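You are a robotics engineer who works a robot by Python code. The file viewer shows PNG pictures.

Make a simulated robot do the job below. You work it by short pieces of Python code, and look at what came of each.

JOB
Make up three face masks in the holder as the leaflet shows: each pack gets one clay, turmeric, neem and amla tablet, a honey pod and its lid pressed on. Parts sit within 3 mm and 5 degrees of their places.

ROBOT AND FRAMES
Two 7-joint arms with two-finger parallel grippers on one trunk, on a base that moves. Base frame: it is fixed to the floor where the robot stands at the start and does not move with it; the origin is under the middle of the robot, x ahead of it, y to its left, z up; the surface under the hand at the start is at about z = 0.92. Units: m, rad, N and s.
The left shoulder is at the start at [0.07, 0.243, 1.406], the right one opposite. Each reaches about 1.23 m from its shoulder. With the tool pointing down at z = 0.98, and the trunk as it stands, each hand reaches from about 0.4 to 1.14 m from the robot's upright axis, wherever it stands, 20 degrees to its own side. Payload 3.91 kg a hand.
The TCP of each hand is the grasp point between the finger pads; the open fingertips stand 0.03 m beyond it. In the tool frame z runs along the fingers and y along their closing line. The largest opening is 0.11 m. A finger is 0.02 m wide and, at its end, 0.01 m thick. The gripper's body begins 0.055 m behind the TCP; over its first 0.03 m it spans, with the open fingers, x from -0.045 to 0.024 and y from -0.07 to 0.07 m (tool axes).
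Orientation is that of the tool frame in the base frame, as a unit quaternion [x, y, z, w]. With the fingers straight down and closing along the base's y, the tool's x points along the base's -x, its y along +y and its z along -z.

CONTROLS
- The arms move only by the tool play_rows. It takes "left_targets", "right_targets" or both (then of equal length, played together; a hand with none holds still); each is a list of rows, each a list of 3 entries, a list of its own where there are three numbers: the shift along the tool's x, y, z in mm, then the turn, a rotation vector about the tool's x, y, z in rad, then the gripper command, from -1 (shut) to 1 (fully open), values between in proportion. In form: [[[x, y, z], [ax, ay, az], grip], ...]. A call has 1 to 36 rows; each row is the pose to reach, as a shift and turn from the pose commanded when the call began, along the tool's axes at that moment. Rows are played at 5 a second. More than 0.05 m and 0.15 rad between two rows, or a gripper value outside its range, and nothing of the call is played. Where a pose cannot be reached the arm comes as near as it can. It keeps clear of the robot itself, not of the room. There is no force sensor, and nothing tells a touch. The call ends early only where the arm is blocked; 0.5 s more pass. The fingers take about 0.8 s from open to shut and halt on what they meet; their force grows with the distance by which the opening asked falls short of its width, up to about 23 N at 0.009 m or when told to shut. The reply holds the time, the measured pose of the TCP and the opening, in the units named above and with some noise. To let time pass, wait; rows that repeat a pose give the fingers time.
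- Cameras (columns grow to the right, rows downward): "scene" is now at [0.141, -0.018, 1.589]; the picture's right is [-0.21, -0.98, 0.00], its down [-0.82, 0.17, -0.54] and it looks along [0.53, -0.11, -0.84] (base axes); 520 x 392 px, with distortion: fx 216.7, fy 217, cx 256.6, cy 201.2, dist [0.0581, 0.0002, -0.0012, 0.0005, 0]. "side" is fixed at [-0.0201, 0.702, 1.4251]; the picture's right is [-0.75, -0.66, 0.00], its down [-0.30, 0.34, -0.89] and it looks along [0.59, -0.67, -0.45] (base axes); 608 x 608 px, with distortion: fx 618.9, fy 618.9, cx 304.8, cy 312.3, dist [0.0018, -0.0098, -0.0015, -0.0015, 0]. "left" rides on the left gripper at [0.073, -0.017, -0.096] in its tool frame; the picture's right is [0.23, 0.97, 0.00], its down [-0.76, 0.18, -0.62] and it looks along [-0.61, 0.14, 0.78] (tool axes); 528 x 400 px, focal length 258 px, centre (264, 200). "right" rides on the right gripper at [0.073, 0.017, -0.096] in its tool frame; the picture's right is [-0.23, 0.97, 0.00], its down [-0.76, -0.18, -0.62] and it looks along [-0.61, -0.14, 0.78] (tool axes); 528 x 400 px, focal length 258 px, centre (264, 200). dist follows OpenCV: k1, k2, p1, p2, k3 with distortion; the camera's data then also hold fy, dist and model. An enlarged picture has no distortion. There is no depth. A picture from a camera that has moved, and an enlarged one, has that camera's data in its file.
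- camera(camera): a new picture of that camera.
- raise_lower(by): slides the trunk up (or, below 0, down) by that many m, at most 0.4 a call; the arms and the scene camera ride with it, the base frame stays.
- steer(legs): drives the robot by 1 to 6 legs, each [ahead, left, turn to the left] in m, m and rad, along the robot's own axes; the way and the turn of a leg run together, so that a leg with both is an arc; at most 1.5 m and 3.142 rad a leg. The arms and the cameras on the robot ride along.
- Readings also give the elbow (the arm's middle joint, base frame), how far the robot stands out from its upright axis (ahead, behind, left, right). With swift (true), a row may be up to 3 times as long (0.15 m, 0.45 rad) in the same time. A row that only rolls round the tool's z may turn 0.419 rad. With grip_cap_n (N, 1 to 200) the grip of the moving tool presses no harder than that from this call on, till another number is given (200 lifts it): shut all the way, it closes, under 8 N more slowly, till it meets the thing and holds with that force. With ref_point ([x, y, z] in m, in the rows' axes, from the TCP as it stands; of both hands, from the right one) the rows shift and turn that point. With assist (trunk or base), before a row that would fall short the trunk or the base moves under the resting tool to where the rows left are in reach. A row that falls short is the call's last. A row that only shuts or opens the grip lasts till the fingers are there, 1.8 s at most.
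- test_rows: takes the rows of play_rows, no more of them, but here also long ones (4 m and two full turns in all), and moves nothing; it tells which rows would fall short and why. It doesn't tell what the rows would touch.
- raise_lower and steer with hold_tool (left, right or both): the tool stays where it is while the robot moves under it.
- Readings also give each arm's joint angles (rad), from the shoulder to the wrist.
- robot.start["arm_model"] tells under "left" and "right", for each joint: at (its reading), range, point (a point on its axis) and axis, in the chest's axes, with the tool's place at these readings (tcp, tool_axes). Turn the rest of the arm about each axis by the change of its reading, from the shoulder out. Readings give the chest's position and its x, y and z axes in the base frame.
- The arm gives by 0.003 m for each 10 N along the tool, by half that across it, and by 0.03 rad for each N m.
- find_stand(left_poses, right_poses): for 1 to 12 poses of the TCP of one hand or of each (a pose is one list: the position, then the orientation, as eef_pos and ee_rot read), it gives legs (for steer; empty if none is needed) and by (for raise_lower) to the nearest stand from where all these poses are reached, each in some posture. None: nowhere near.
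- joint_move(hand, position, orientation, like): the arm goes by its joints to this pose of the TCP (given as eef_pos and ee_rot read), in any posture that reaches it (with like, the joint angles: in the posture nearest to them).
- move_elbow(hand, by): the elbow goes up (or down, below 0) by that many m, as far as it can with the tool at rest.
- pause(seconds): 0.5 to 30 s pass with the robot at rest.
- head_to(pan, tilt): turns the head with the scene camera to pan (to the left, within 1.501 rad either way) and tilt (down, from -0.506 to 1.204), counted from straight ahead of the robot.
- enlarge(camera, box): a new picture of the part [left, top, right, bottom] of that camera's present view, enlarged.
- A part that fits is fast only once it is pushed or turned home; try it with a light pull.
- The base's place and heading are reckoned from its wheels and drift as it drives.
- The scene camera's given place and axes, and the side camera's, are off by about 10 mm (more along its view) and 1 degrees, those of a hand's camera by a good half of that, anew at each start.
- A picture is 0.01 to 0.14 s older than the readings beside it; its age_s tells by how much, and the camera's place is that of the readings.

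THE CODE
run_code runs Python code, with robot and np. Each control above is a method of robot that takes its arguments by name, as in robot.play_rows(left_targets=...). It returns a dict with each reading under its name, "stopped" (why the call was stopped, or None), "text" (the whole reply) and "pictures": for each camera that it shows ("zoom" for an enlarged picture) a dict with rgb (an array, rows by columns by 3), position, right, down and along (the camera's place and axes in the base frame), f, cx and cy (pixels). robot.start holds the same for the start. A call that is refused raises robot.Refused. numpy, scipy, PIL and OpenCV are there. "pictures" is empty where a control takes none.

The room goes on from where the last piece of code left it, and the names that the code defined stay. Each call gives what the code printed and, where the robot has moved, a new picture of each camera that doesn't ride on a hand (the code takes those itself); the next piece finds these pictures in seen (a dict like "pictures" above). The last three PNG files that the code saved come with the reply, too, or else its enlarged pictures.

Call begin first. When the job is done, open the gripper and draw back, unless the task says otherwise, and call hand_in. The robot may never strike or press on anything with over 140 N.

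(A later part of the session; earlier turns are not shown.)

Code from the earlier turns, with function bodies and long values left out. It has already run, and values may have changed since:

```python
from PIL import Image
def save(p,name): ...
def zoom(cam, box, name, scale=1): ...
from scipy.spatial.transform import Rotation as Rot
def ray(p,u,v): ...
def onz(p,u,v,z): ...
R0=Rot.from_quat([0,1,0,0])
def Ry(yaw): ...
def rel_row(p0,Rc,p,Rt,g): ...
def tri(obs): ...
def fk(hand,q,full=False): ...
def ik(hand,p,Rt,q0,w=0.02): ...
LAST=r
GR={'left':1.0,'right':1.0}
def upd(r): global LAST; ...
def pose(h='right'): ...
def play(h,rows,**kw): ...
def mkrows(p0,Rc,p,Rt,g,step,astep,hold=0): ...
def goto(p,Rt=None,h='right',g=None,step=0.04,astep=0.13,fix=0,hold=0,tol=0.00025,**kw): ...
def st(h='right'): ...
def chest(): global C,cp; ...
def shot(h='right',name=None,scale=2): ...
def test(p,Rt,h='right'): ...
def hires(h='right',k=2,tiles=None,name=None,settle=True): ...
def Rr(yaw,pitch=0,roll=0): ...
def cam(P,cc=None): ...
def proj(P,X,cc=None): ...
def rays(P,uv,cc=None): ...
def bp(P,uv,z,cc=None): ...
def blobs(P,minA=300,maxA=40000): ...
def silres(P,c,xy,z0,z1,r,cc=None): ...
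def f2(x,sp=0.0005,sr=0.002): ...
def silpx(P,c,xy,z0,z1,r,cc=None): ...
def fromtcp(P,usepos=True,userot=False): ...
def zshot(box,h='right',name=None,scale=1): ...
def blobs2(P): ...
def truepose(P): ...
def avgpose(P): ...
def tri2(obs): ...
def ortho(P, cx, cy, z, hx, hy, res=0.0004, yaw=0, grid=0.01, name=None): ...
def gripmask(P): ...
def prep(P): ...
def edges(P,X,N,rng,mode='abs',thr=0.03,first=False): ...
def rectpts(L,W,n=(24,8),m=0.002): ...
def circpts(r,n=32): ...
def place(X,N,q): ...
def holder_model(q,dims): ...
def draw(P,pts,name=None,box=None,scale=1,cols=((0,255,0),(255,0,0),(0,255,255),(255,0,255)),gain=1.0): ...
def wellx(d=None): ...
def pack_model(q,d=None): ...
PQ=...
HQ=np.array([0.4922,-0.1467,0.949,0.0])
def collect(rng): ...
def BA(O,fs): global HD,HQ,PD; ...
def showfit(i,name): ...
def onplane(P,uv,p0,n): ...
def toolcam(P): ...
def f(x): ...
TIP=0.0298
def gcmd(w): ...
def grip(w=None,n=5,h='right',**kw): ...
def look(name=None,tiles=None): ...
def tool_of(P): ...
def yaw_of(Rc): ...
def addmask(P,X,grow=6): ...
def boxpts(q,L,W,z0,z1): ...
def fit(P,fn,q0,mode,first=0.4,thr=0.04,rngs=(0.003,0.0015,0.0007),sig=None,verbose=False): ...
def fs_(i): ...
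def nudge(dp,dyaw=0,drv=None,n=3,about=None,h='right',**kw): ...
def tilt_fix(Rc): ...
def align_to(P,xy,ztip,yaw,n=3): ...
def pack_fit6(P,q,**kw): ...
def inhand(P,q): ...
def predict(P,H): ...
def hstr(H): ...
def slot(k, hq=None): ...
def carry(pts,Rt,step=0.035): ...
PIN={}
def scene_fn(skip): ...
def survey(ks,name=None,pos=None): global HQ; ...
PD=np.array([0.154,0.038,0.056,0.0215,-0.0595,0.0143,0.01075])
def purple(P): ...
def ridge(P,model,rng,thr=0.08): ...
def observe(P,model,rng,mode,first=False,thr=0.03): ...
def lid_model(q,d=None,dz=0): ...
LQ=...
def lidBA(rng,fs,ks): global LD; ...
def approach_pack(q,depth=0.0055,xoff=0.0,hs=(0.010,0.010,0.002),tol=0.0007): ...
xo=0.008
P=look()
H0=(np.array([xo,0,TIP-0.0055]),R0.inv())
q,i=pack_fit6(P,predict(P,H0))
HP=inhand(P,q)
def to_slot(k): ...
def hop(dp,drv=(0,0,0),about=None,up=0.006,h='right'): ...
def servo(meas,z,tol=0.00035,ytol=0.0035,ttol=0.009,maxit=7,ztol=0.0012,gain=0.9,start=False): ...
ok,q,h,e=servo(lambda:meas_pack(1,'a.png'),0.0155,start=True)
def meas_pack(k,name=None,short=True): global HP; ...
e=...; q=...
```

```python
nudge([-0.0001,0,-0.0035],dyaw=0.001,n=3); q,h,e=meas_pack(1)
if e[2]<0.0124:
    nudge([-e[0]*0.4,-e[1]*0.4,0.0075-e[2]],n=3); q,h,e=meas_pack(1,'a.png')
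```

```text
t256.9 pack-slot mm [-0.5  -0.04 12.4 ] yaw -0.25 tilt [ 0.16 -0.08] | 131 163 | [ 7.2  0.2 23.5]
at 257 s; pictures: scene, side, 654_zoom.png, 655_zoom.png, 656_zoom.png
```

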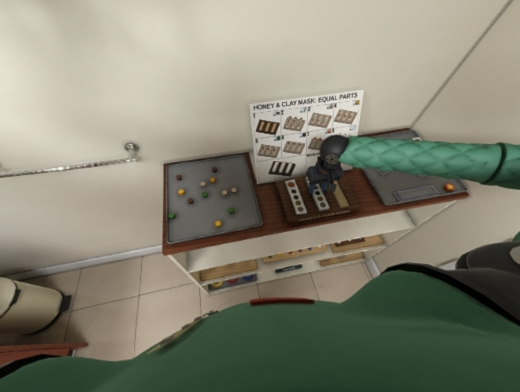

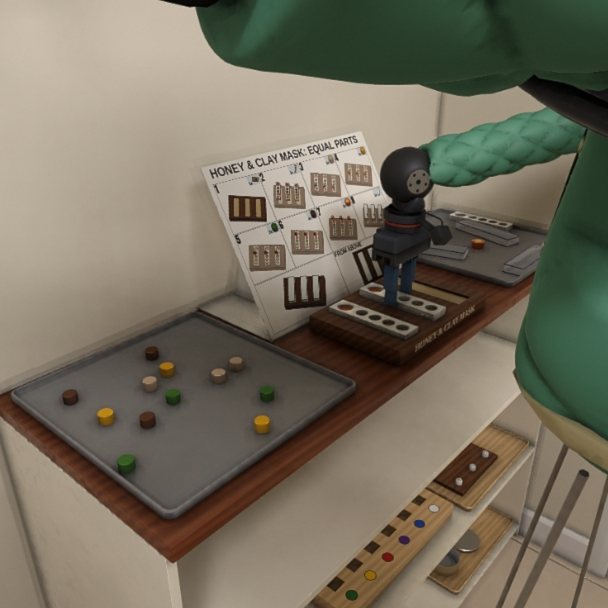

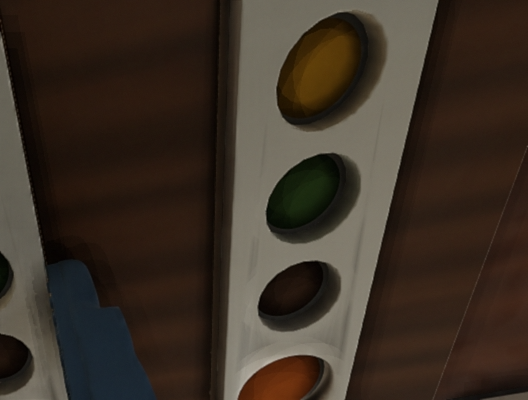

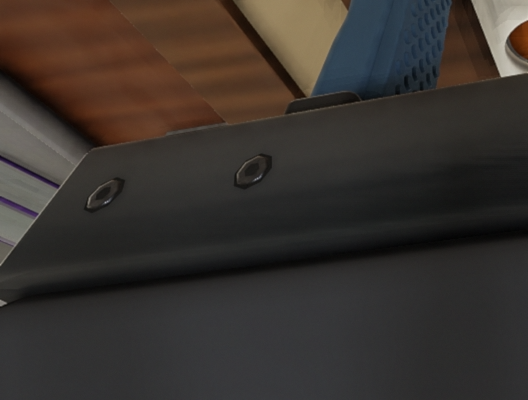

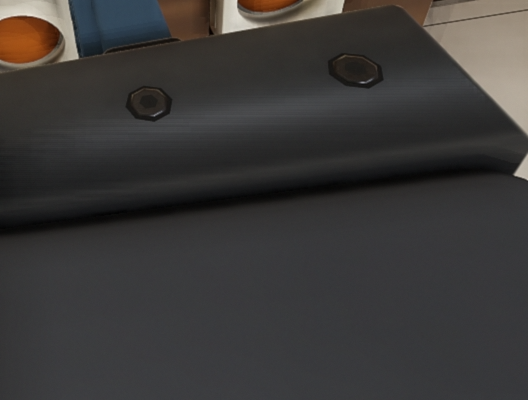

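```python
def tiny(): Image.new('RGB',(8,8)).save('z.png')
nudge([0.0002,0,-0.002],n=3); q,h,e=meas_pack(1,'a.png')
if e[2]<0.0118:
    nudge([-e[0]*0.3,-e[1]*0.3,0.0074-e[2]],n=3); q,h,e=meas_pack(1,'a.png')
```

```text
t258.5 pack-slot mm [0.37 0.26 9.77] yaw -0.24 tilt [ 0.09 -0.06] | 132 158 | [ 7.1  0.2 23.5]
t260.1 pack-slot mm [0.36 0.12 8.33] yaw 0.14 tilt [-0.05  0.12] | 133 151 | [ 7.1  0.2 23.5]
at 260 s; pictures: scene, side, a.png
```

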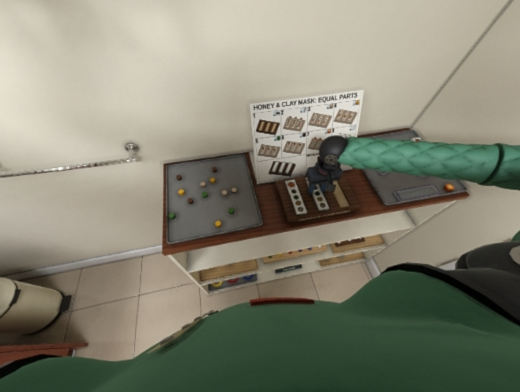

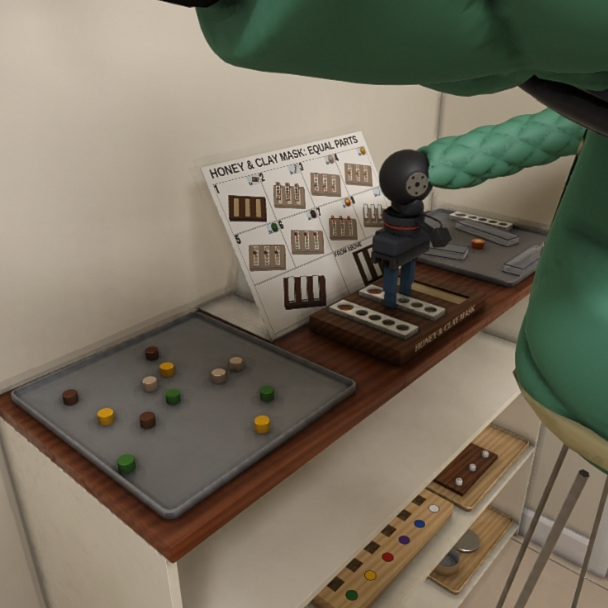

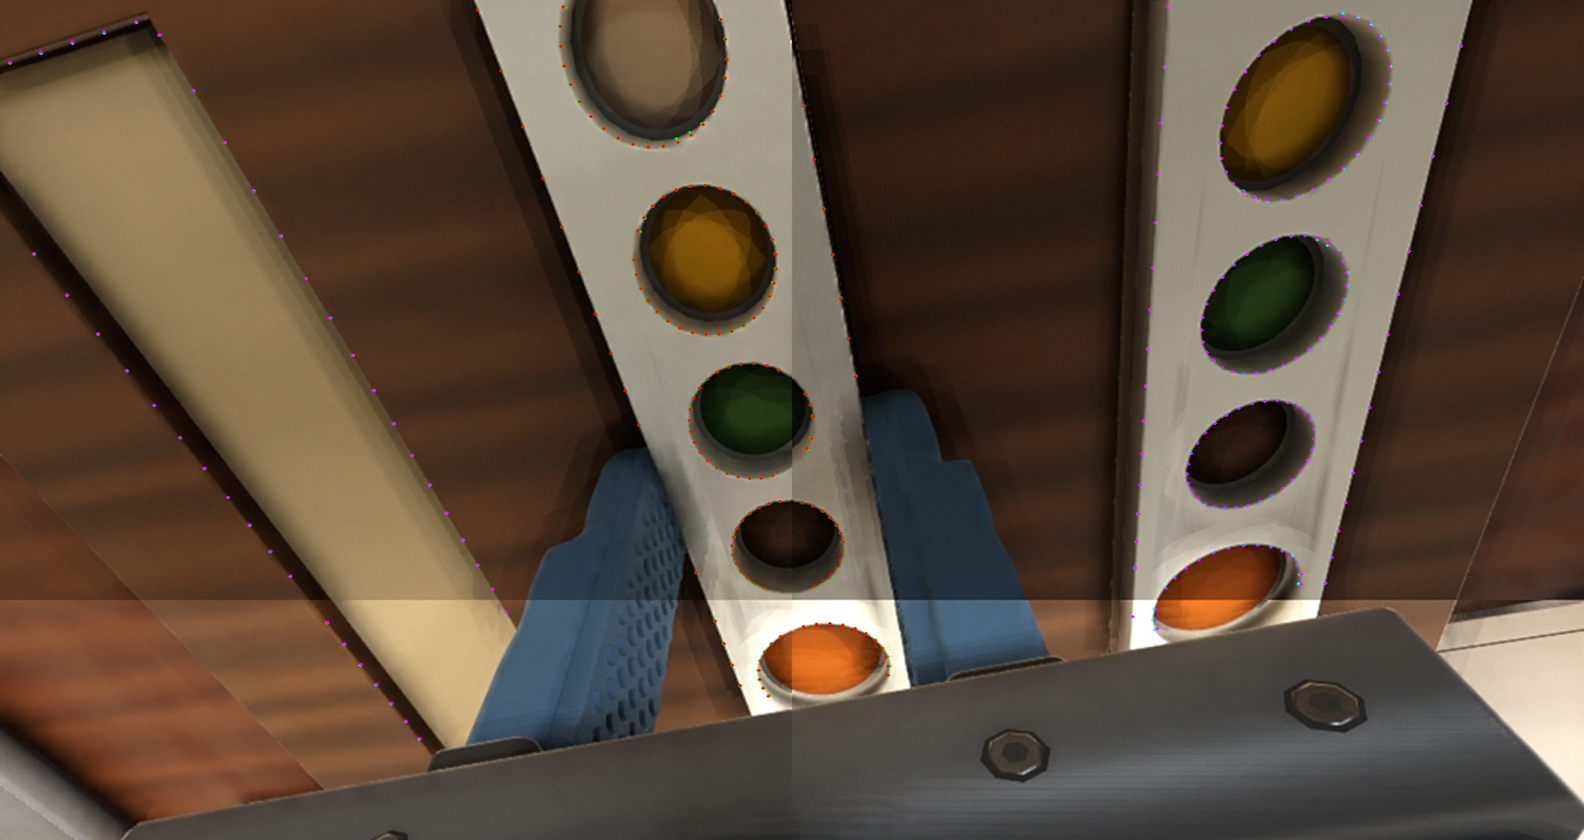

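```python
grip(0.052,n=4); nudge([0,0,0.025],n=4); grip(0.11)
survey([0,1],'b.png',pos=(0.465,-0.17,1.04))
def lid_fit(P,q,**kw): return fit(P,lid_model,q,'ridge',**kw)
def approach_lid(q,depth=0.010,xoff=0.0,hs=(0.008,0.003)):
    for zt in hs+(-depth,):
        P=look(); q,i=lid_fit(P,q)
        xy=q[:2]+xoff*np.array([np.cos(q[3]),np.sin(q[3])])
        d,rv,tip=align_to(P,xy,q[2]+zt,q[3]); print(q.round(4),fs_(i),(d*1000).round(1),np.degrees(rv).round(2))
        assert i['inl']>35
        nudge(d,drv=rv*(0.6 if np.linalg.norm(rv)<0.012 else 1),about=tip,n=3)
    P=look(); q,i=lid_fit(P,q); xy=q[:2]+xoff*np.array([np.cos(q[3]),np.sin(q[3])])
    d,rv,tip=align_to(P,xy,q[2]-depth,q[3]); print('left',(d*1000).round(1),np.degrees(rv).round(2),fs_(i))
    return q,P,i
grip(0.051); q=LQ[2]; xo=-0.01
goto((0.5,-0.35,1.06),Ry(0)); goto((q[0]+xo,q[1],1.04),Ry(q[3])); goto((q[0]+xo,q[1]+0.0025,q[2]+TIP+0.018),Ry(q[3]),step=0.02); st()
ql,P,i=approach_lid(q,xoff=xo); draw(P,[i['uv'],i['m']],'a.png',box=(200,0,860,500),scale=2,gain=1.3)
```

```text
holder [-0.6  0.7  0.1] [-0.33 -0.05  0.04] n61 inl61 med0.07
0 [0.35 0.46 7.83] [0.11 0.13 0.  ] n124 inl121 med0.18
1 [0.7  0.09 7.87] [0.34 0.13 0.21] n210 inl197 med0.17
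right [ 0.5611 -0.6317  0.988 ] rpy [  0.01  -0.11 -14.82] w 0.0508 q [0.771, 1.45, -1.189, 1.421, 1.539, -1.141, 0.22] elb [0.1024, -0.5753, 1.3878] out [0.662, 0.27, 0.781, 0.894] t 274.1
[ 0.5715 -0.634   0.9429 -0.2552] n75 inl74 med0.09 [-0.4 -1.1 -7.9] [0.04 0.09 0.17]
[ 0.5704 -0.6342  0.9432 -0.2567] n74 inl73 med0.10 [-0.   0.5 -5.9] [0.1  0.1  0.16]
[ 0.5707 -0.6345  0.9423 -0.2557] n71 inl70 med0.14 [ -0.   -0.1 -13. ] [ 0.04 -0.    0.18]
left [-0.   0.   0.5] [ 0.07  0.06 -0.34] n59 inl58 med0.12
at 279 s; pictures: scene, side, b.png, a.png
```

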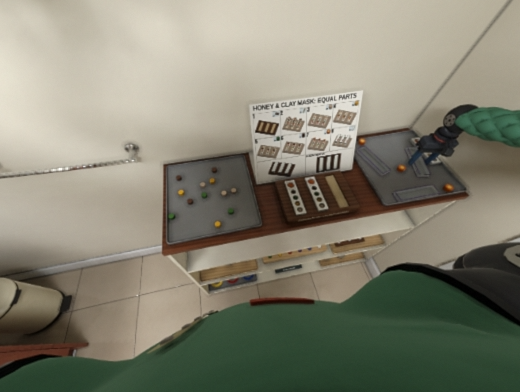

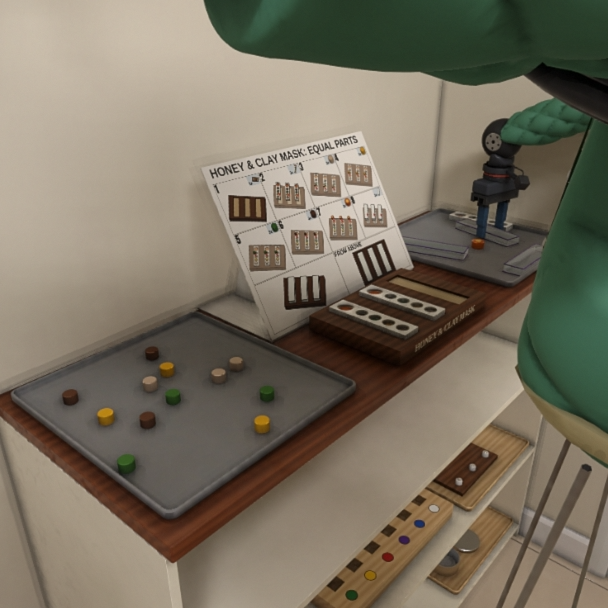

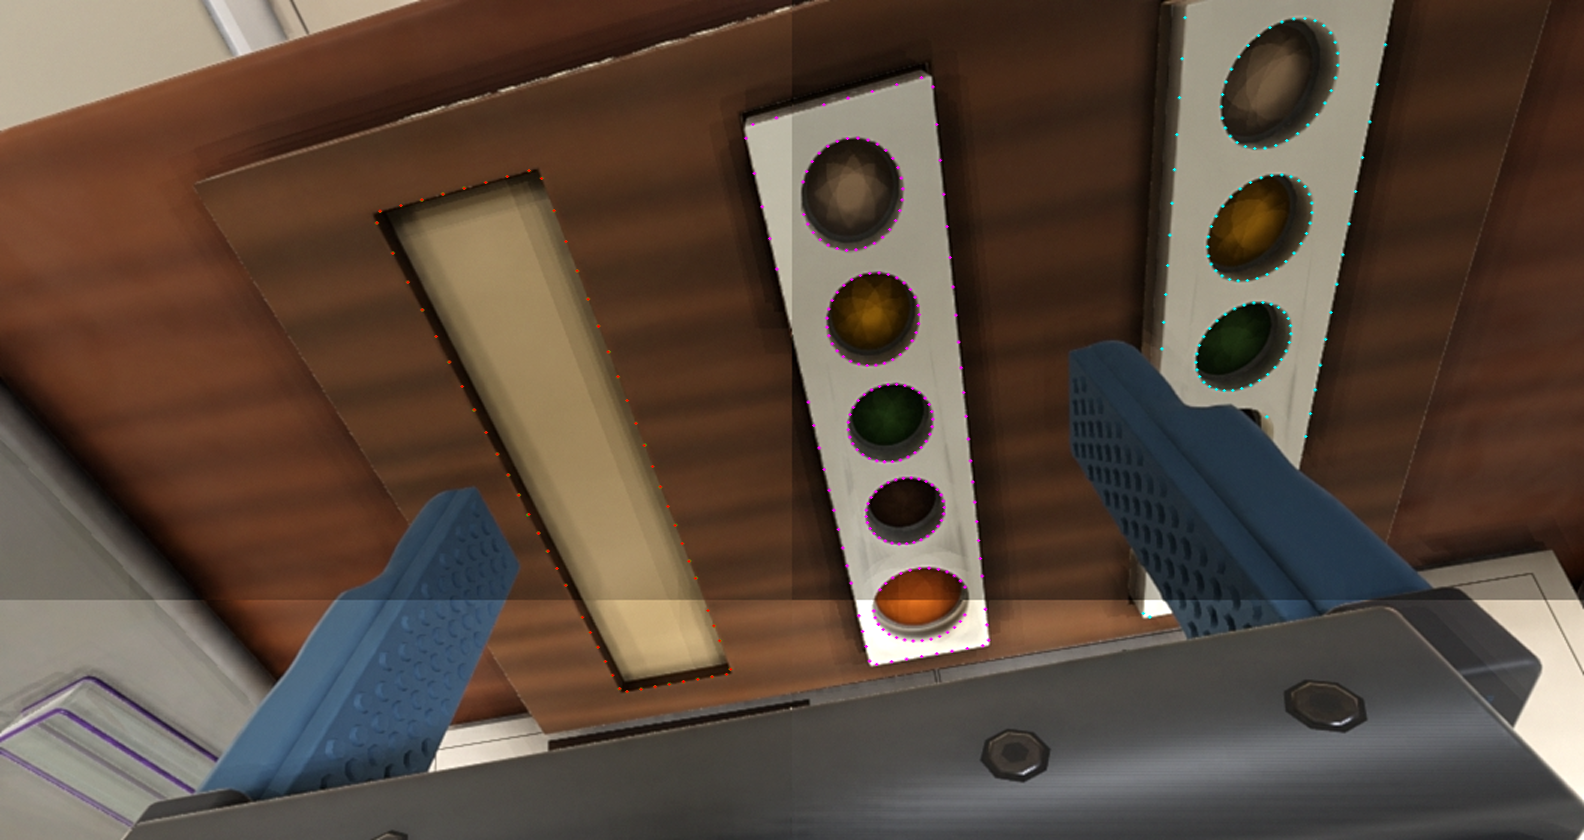

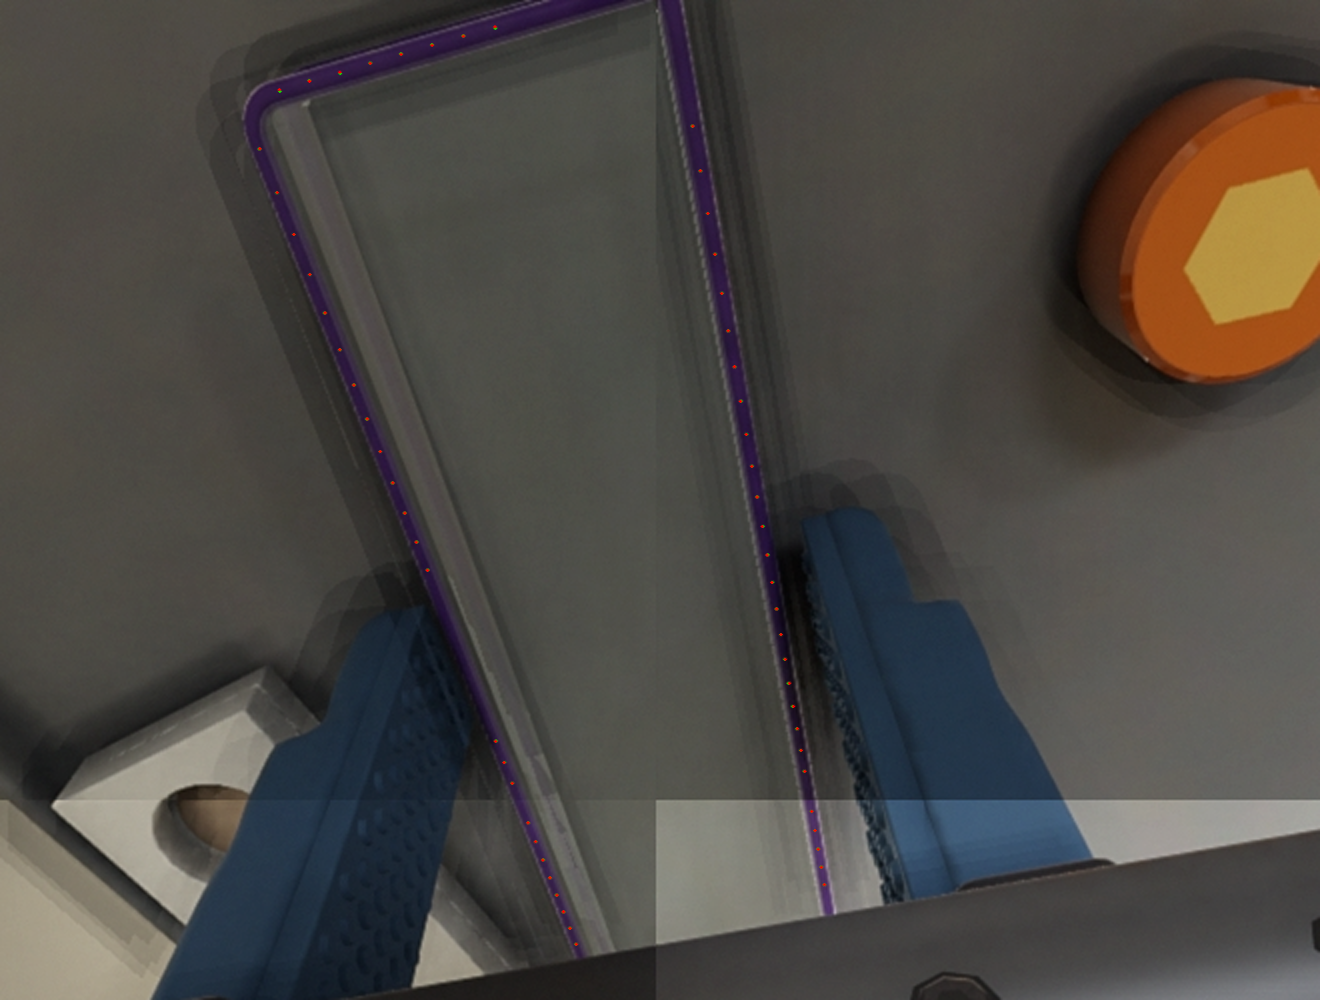

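```python
print(grip(None,n=6,grip_cap_n=14)); z_pick=pose()[0][2]
nudge([0,0,0.03],n=5)
P=look(); H0=(np.array([xo,0,TIP-0.0105]),R0.inv())
q,i=lid_fit(P,predict(P,H0)); HL=inhand(P,q); print(hstr(HL),fs_(i)); assert i['inl']>35
goto((0.665+xo,-0.555,z_pick+0.03),Ry(0),step=0.025); goto((0.665+xo,-0.555,z_pick+0.004),Ry(0),step=0.012,fix=1); st()
P=look(); q,i=lid_fit(P,predict(P,HL)); print(q,fs_(i))
nudge([0,0,0.9418-q[2]]); P=look(); q,i=lid_fit(P,predict(P,HL)); print(q,fs_(i))
grip(0.056,n=4); nudge([0,0,0.03],n=4)
P=look(); q,i=lid_fit(P,q[:4]); print(q,fs_(i)); LQ[2]=q[:4]; draw(P,[i['uv'],i['m']],'a.png',box=(0,0,1056,560),scale=1.5,gain=1.3)
```

```text
0.0427
[-9.73  0.18 19.01] rpy [-0.   -0.22 -0.24] n39 inl39 med0.06
right [ 0.654  -0.5558  0.9639] rpy [-0.23  0.11 -0.  ] w 0.0426 q [0.871, 1.272, -1.208, 1.351, 1.44, -1.218, 0.07] elb [0.1729, -0.5486, 1.3364] out [0.755, 0.27, 0.781, 0.841] t 286.1
[ 0.66355608 -0.55564817  0.94551038 -0.00610431 -0.00381428 -0.00324771] n39 inl39 med0.05
[ 0.66388161 -0.55506449  0.94208068 -0.00571188 -0.00179514 -0.00274648] n39 inl39 med0.06
[ 0.66394161 -0.55534809  0.94162705 -0.00605435] n78 inl78 med0.06
at 291 s; pictures: scene, side, a.png
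```

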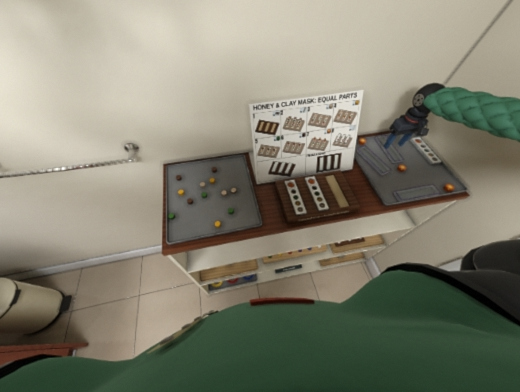

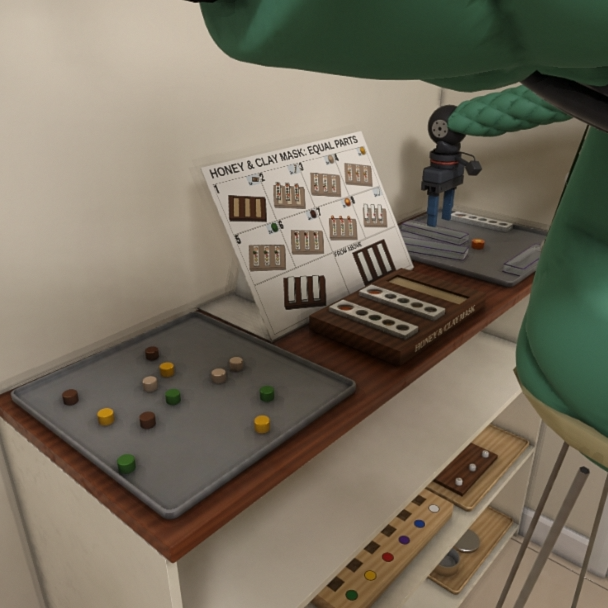

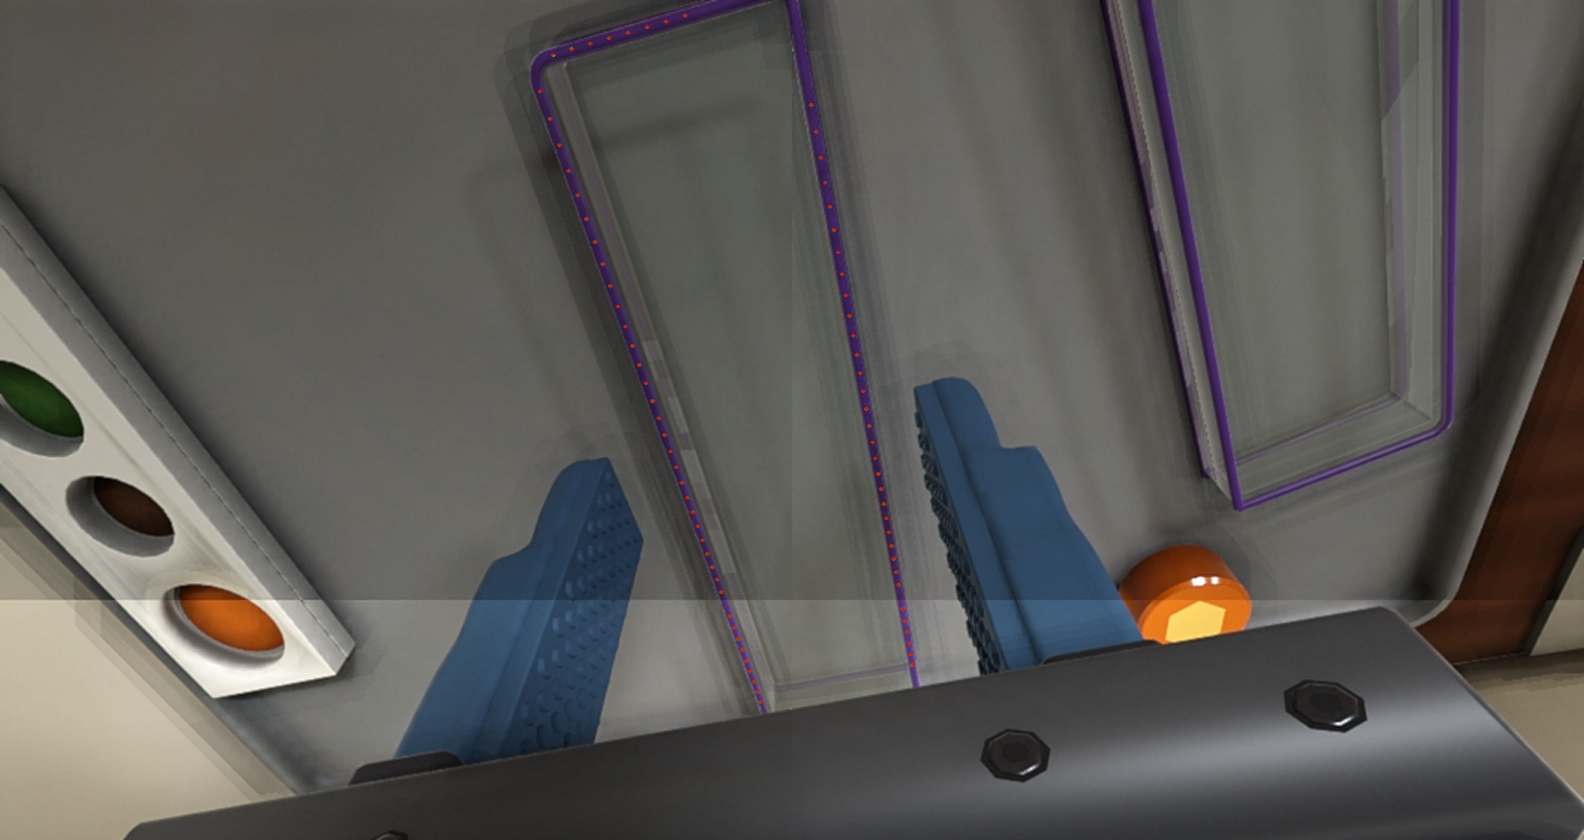

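```python
grip(0.10,grip_cap_n=200)
goto((0.63,-0.60,1.01),Ry(0)); goto((0.6217,-0.655,1.0),Ry(0),step=0.02,fix=1); st()
print('extent to the right of the TCP',LAST['stands out'][3]-(LAST['robot x, y, heading'][1]-pose()[0][1]))
BV=[look('a.png')]
goto((0.58,-0.62,1.0),Ry(0),step=0.03); goto((0.56,-0.63,1.0),Ry(-1.2),step=0.03); st()
BV.append(look('b.png'))
```

```text
right [ 0.6222 -0.657   1.0005] rpy [-0.34  0.23  0.34] w 0.1002 q [0.88, 1.339, -1.19, 1.237, 1.517, -1.236, -0.129] elb [0.1491, -0.5589, 1.3611] out [0.725, 0.27, 0.781, 0.925] t 295.7
extent to the right of the TCP 0.06659999999999999
right [ 0.5599 -0.6314  1.0034] rpy [ -0.29   0.22 -68.97] w 0.1002 q [0.768, 1.463, -1.162, 1.431, 1.545, -1.171, 1.162] elb [0.0944, -0.5707, 1.3912] out [0.675, 0.27, 0.781, 0.886] t 300.0
at 301 s; pictures: scene, side, a.png, b.png
```

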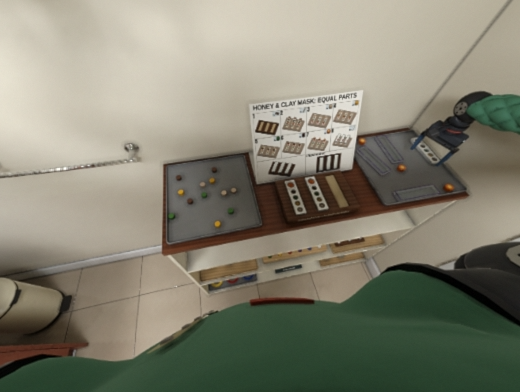

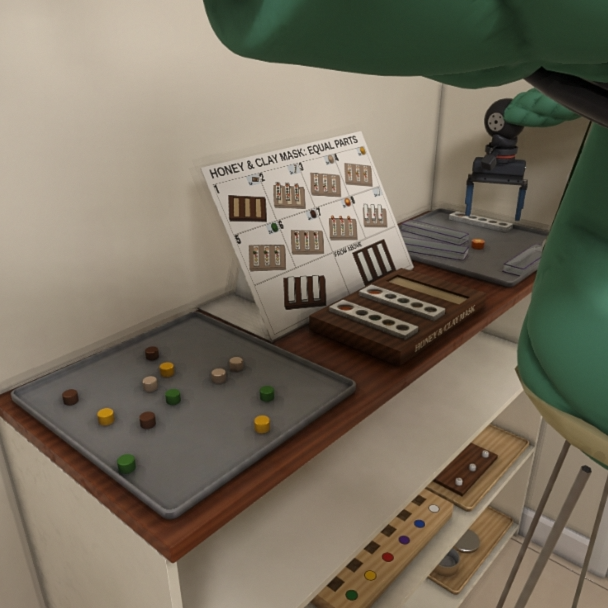

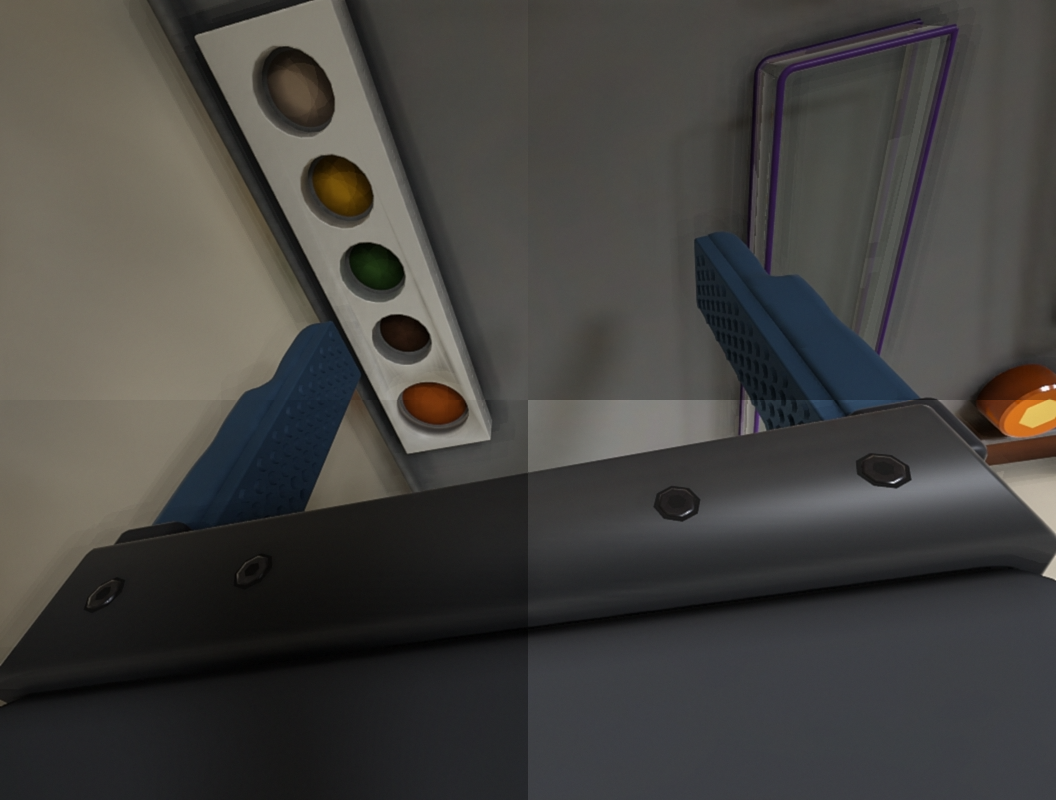

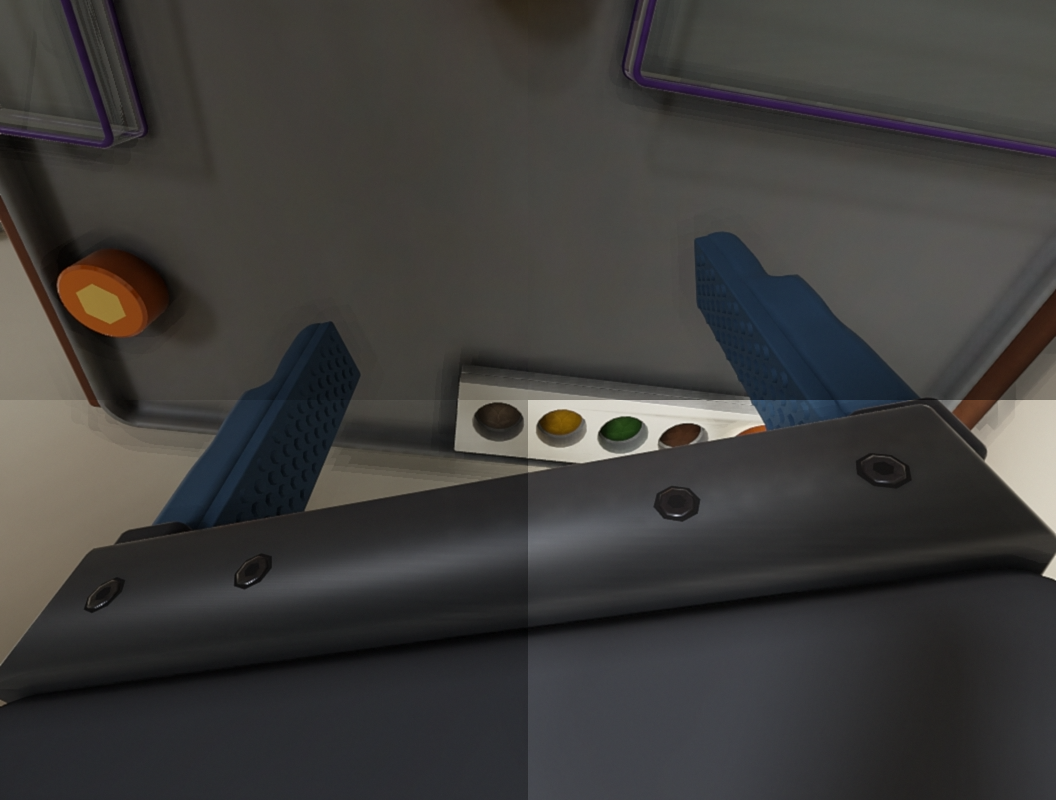

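```python
for P in BV:
    q,i=fit(P,pack_model,PQ['B'],'bright'); print(q,fs_(i)); P['dv']=np.r_[PQ['B'][:3]-q[:3],0,0,0]
draw(BV[0],[],'a.png',box=(120,0,320,200),scale=5,gain=2.0)
draw(BV[1],[],'b.png',box=(330,380,560,490),scale=5,gain=1.6)
# outer silhouette of the rim as a line along x
def yz(P,uv):
    o,d=rays(P,uv); return o[1:],d[0][1:]
a=yz(BV[0],(205,120)); b=yz(BV[1],(400,451))
t=np.linalg.solve(np.c_[a[1],-b[1]],b[0]-a[0]); print(a[0]+a[1]*t[0])
```

```text
[ 0.61992494 -0.70405277  0.93819078 -0.00507893] n211 inl197 med0.19
[ 0.62230705 -0.70290419  0.93797177 -0.00387129] n108 inl108 med0.05
[-0.7383821   0.92524096]
at 301 s; pictures: a.png, b.png
```

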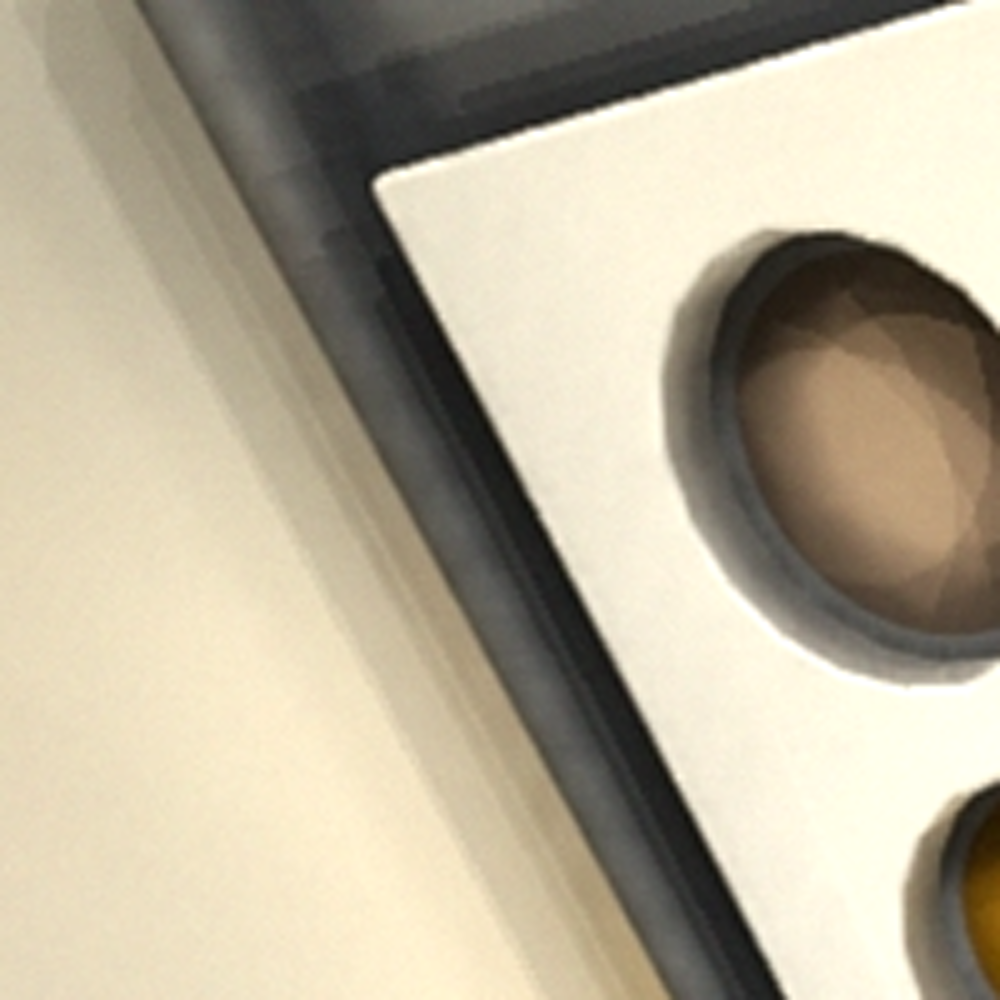

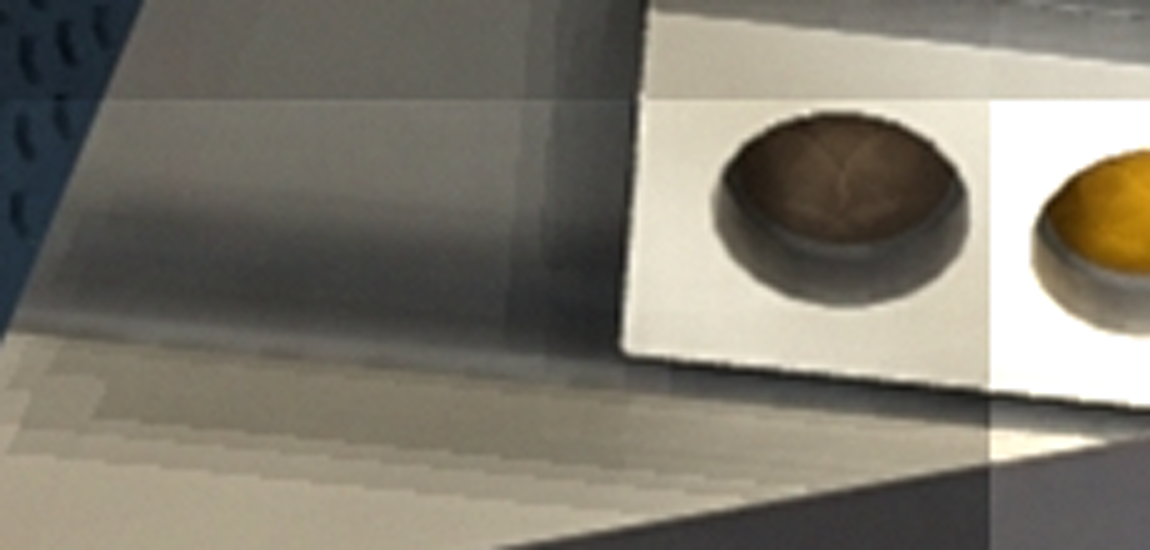

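```python
a=yz(BV[0],(203.5,103.5)); b=yz(BV[1],(399.5,453))
t=np.linalg.solve(np.c_[a[1],-b[1]],b[0]-a[0]); print(a[0]+a[1]*t[0], a[1]/a[1][1], b[1]/b[1][1])
goto((0.60,-0.63,1.0),Ry(0),step=0.03)
q=PQ['B']; goto((q[0],-0.665,0.985),Ry(0),step=0.02); 
def hook_err(P,q,zt):
    q,i=fit(P,pack_model,q,'bright'); assert i['inl']>60
    xy=q[:2]+np.array([-np.sin(q[3]),np.cos(q[3])])*(-0.019-0.002+LAST['right_width']/2)
    d,rv,tip=align_to(P,xy,q[2]+zt,q[3]); print(q.round(4),fs_(i),(d*1000).round(1),np.degrees(rv).round(2),LAST['stands out'][3]-LAST['robot x, y, heading'][1])
    return q,d,rv,tip
for zt in (0.008,0.003):
    P=look(); q,d,rv,tip=hook_err(P,q,zt); nudge(d,drv=rv*0.7,about=tip,n=4)
P=look('a.png'); q,d,rv,tip=hook_err(P,q,0.003); st()
```

```text
[-0.73166989  0.93325766] [0.56429542 1.        ] [1.00650962 1.        ]
[ 0.6207 -0.704   0.938  -0.0042] n207 inl188 med0.25 [-0.2 -8.8 -9.7] [ 0.11  0.21 -0.31] 0.7336
[ 0.6206 -0.7041  0.9378 -0.0044] n189 inl175 med0.23 [ 0.3  0.  -6.1] [0.15 0.11 0.21] 0.7425999999999999
[ 0.6197 -0.7033  0.9381 -0.004 ] n185 inl172 med0.25 [-0.1 -0.3  0.2] [0.14 0.16 0.2 ] 0.7415999999999999
right [ 0.6196 -0.6743  0.9694] rpy [-0.11 -0.23 -0.46] w 0.1002 q [0.866, 1.312, -1.21, 1.161, 1.541, -1.196, -0.169] elb [0.1571, -0.5537, 1.3472] out [0.726, 0.27, 0.781, 0.943] t 309.0
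at 309 s; pictures: scene, side, a.png
```

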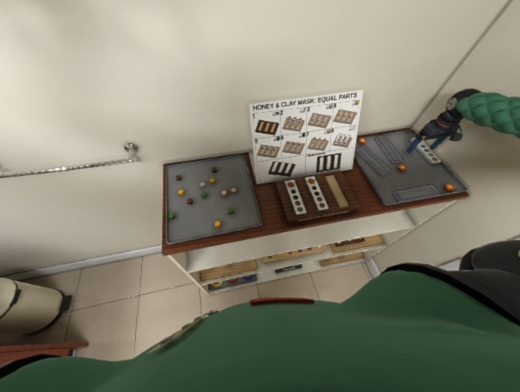

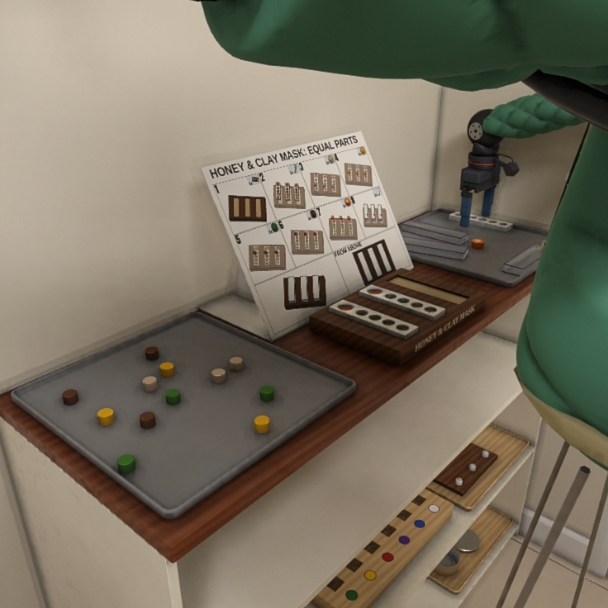

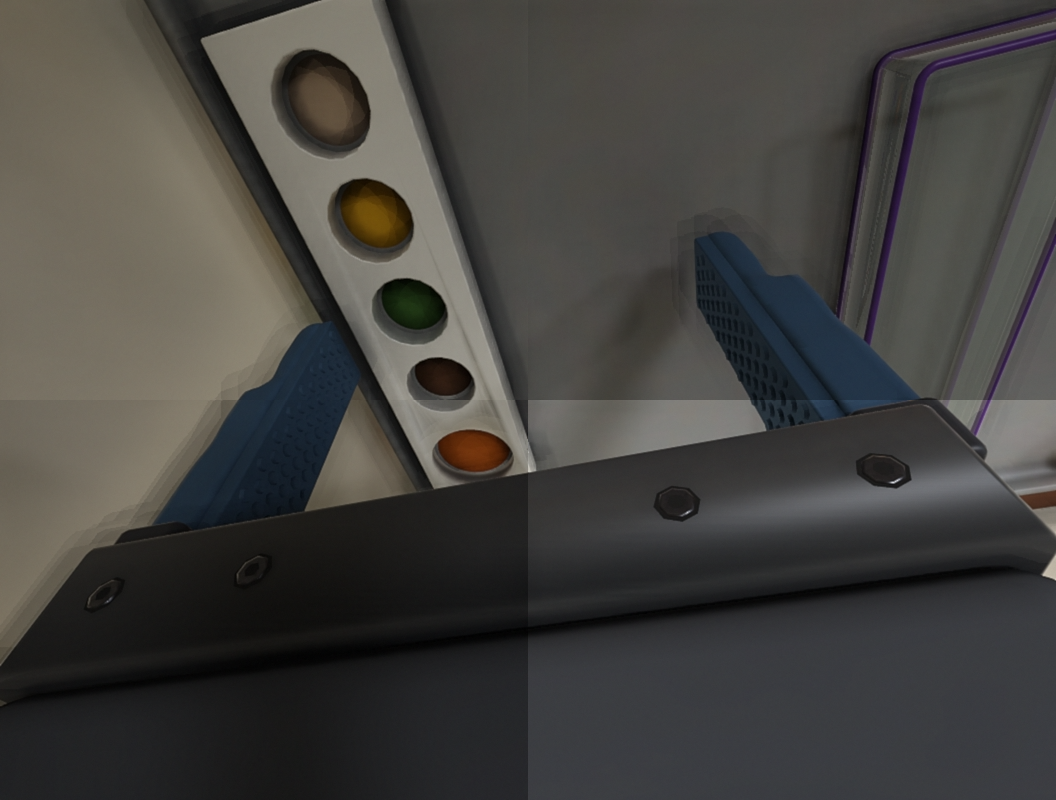

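```python
nudge([0,0,d[2]-0.0062],n=4); P=look(); q,d,rv,tip=hook_err(P,q,-0.0032)
if d[2]<-0.0006: nudge([0,0,d[2]]); P=look(); q,d,rv,tip=hook_err(P,q,-0.0032)
play('right',[[[0,0,0],[0,0,0],gcmd(w)] for w in np.linspace(0.096,0.046,14)]+[[[0,0,0],[0,0,0],gcmd(0.046)]]); st()
P=look('a.png'); q2=q.copy(); q2[1]=tool_of(P)[0][1]-0.004
q2,i=fit(P,pack_model,q2,'bright',rngs=(0.004,0.003,0.0015,0.0007)); print(q2,fs_(i))
```

```text
[ 0.6214 -0.7045  0.9379 -0.006 ] n180 inl170 med0.26 [0.7 0.2 0.3] [0.13 0.26 0.11] 0.7425999999999999
right [ 0.6216 -0.6762  0.9633] rpy [ 0.34  0.23 -0.34] w 0.0461 q [0.859, 1.302, -1.206, 1.145, 1.546, -1.197, -0.18] elb [0.1606, -0.5519, 1.3437] out [0.727, 0.27, 0.781, 0.936] t 314.8
[ 0.62191079 -0.67888912  0.93801276 -0.00595115] n157 inl135 med0.37
at 315 s; pictures: scene, side, a.png
```

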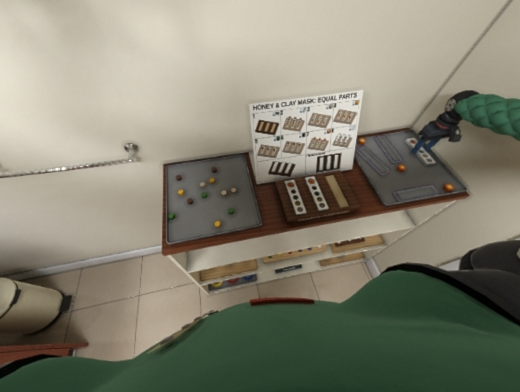

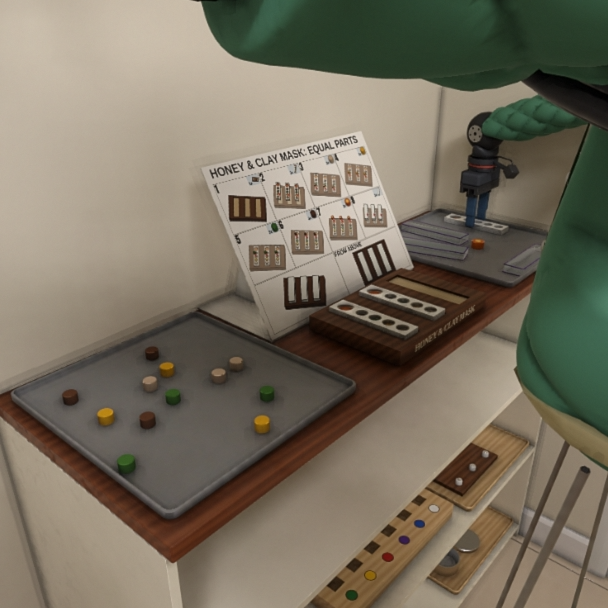

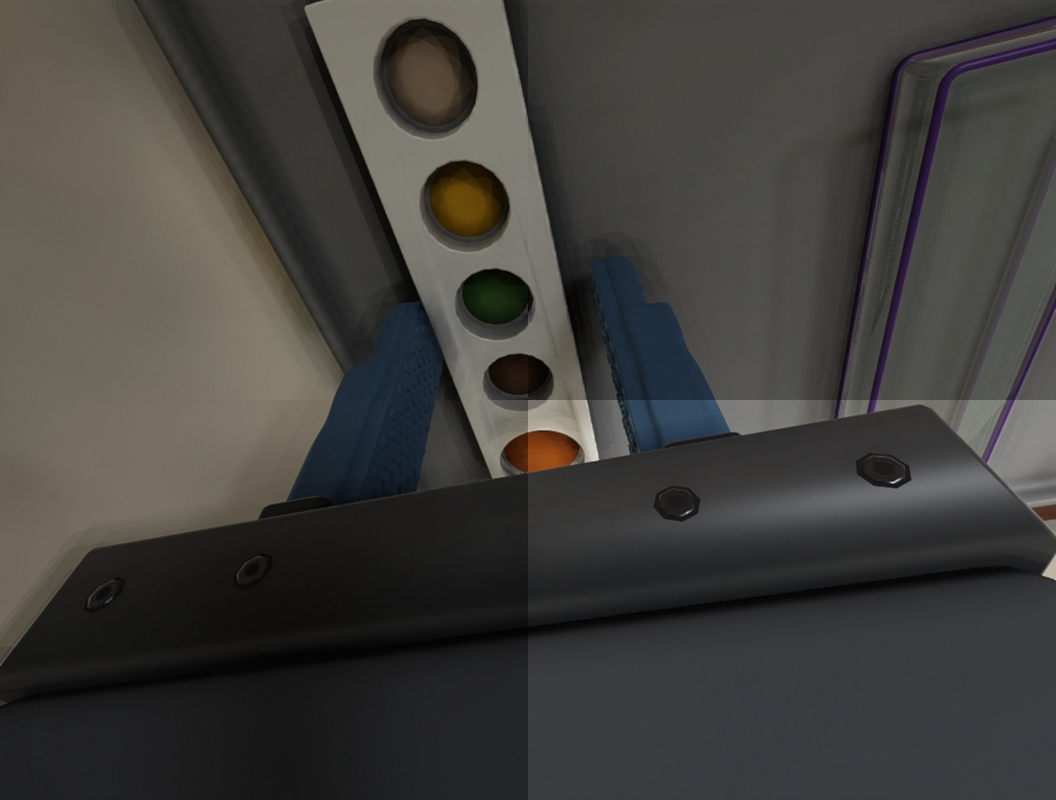

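```python
d,rv,tip=align_to(P,q2[:2],q2[2]-0.0032,q2[3]); nudge([0,d[1],0])
qa,P=approach_pack(q2,hs=())
print(grip(None,n=5)); nudge([0,0.004,0.025],n=5)
P=look(); H0=(np.array([0,0,TIP-0.0055]),R0.inv())
q,i=pack_fit6(P,predict(P,H0)); HP=inhand(P,q); print(hstr(HP),fs_(i)); assert i['inl']>80
goto((0.61,-0.65,1.03),Ry(0),step=0.025)
to_slot(2)
def servo(meas,z,tol=0.00035,ytol=0.0055,ttol=0.009,maxit=8,ztol=0.0012,gain=0.6):
    for it in range(maxit):
        q,h,e=meas()
        tl=(q[4:]-h[4:]) if len(q)>4 else np.zeros(2)
        if np.abs(e[:2]).max()<tol and abs(e[3])<ytol and abs(e[2]-z)<ztol and np.abs(tl).max()<ttol: return True,q,h,e
        drv=np.r_[-tl*(np.abs(tl)>ttol*0.8),-e[3]*(abs(e[3])>ytol*0.8)]*0.6
        d=np.array([-e[0],-e[1],z-e[2]]); d=d-np.clip(d,-0.001,0.001)*(1-gain)
        nudge(d,drv=drv,about=q[:3])
    q,h,e=meas()
    return False,q,h,e
ok,q,h,e=servo(lambda:meas_pack(2,'a.png'),0.0152); print(ok)
```

```text
[ 0.6211 -0.6787  0.9378 -0.0067] n157 inl145 med0.27 [-0.4  0.6 -1.3] [-0.34 -0.23  0.03]
left [ 0.3 -0.6 -0.5] [ 0.21  0.12 -0.48]
0.037
[ 0.17  0.23 24.43] rpy [ 0.29  0.26 -0.25] n145 inl135 med0.31
right [ 0.4923 -0.2309  0.9941] rpy [ 0.34  0.12 -0.34] w 0.037 q [0.785, 1.342, -1.262, 2.142, 1.171, -1.278, 0.838] elb [0.1387, -0.5584, 1.3444] out [0.659, 0.27, 0.782, 0.85] t 329.7
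t330.2 pack-slot mm [ 0.21  0.75 21.84] yaw -0.26 tilt [0.22 0.3 ] | 133 164 | [ 0.1  0.2 24.4]
t331.9 pack-slot mm [ 0.57  0.61 15.78] yaw -0.22 tilt [0.17 0.31] | 133 146 | [ 0.1  0.2 24.4]
t333.3 pack-slot mm [-0.56  0.94 15.7 ] yaw -0.23 tilt [0.14 0.31] | 134 151 | [ 0.1  0.2 24.4]
t334.9 pack-slot mm [-1.1   0.53 14.62] yaw -0.24 tilt [0.19 0.27] | 135 153 | [ 0.1  0.2 24.4]
t336.3 pack-slot mm [ 0.29 -0.98 15.63] yaw -0.2 tilt [0.16 0.34] | 133 145 | [ 0.1  0.2 24.4]
t338.0 pack-slot mm [-0.22  0.12 15.44] yaw -0.21 tilt [0.13 0.37] | 135 153 | [ 0.1  0.2 24.4]
True
at 338 s; pictures: scene, side, a.png
```

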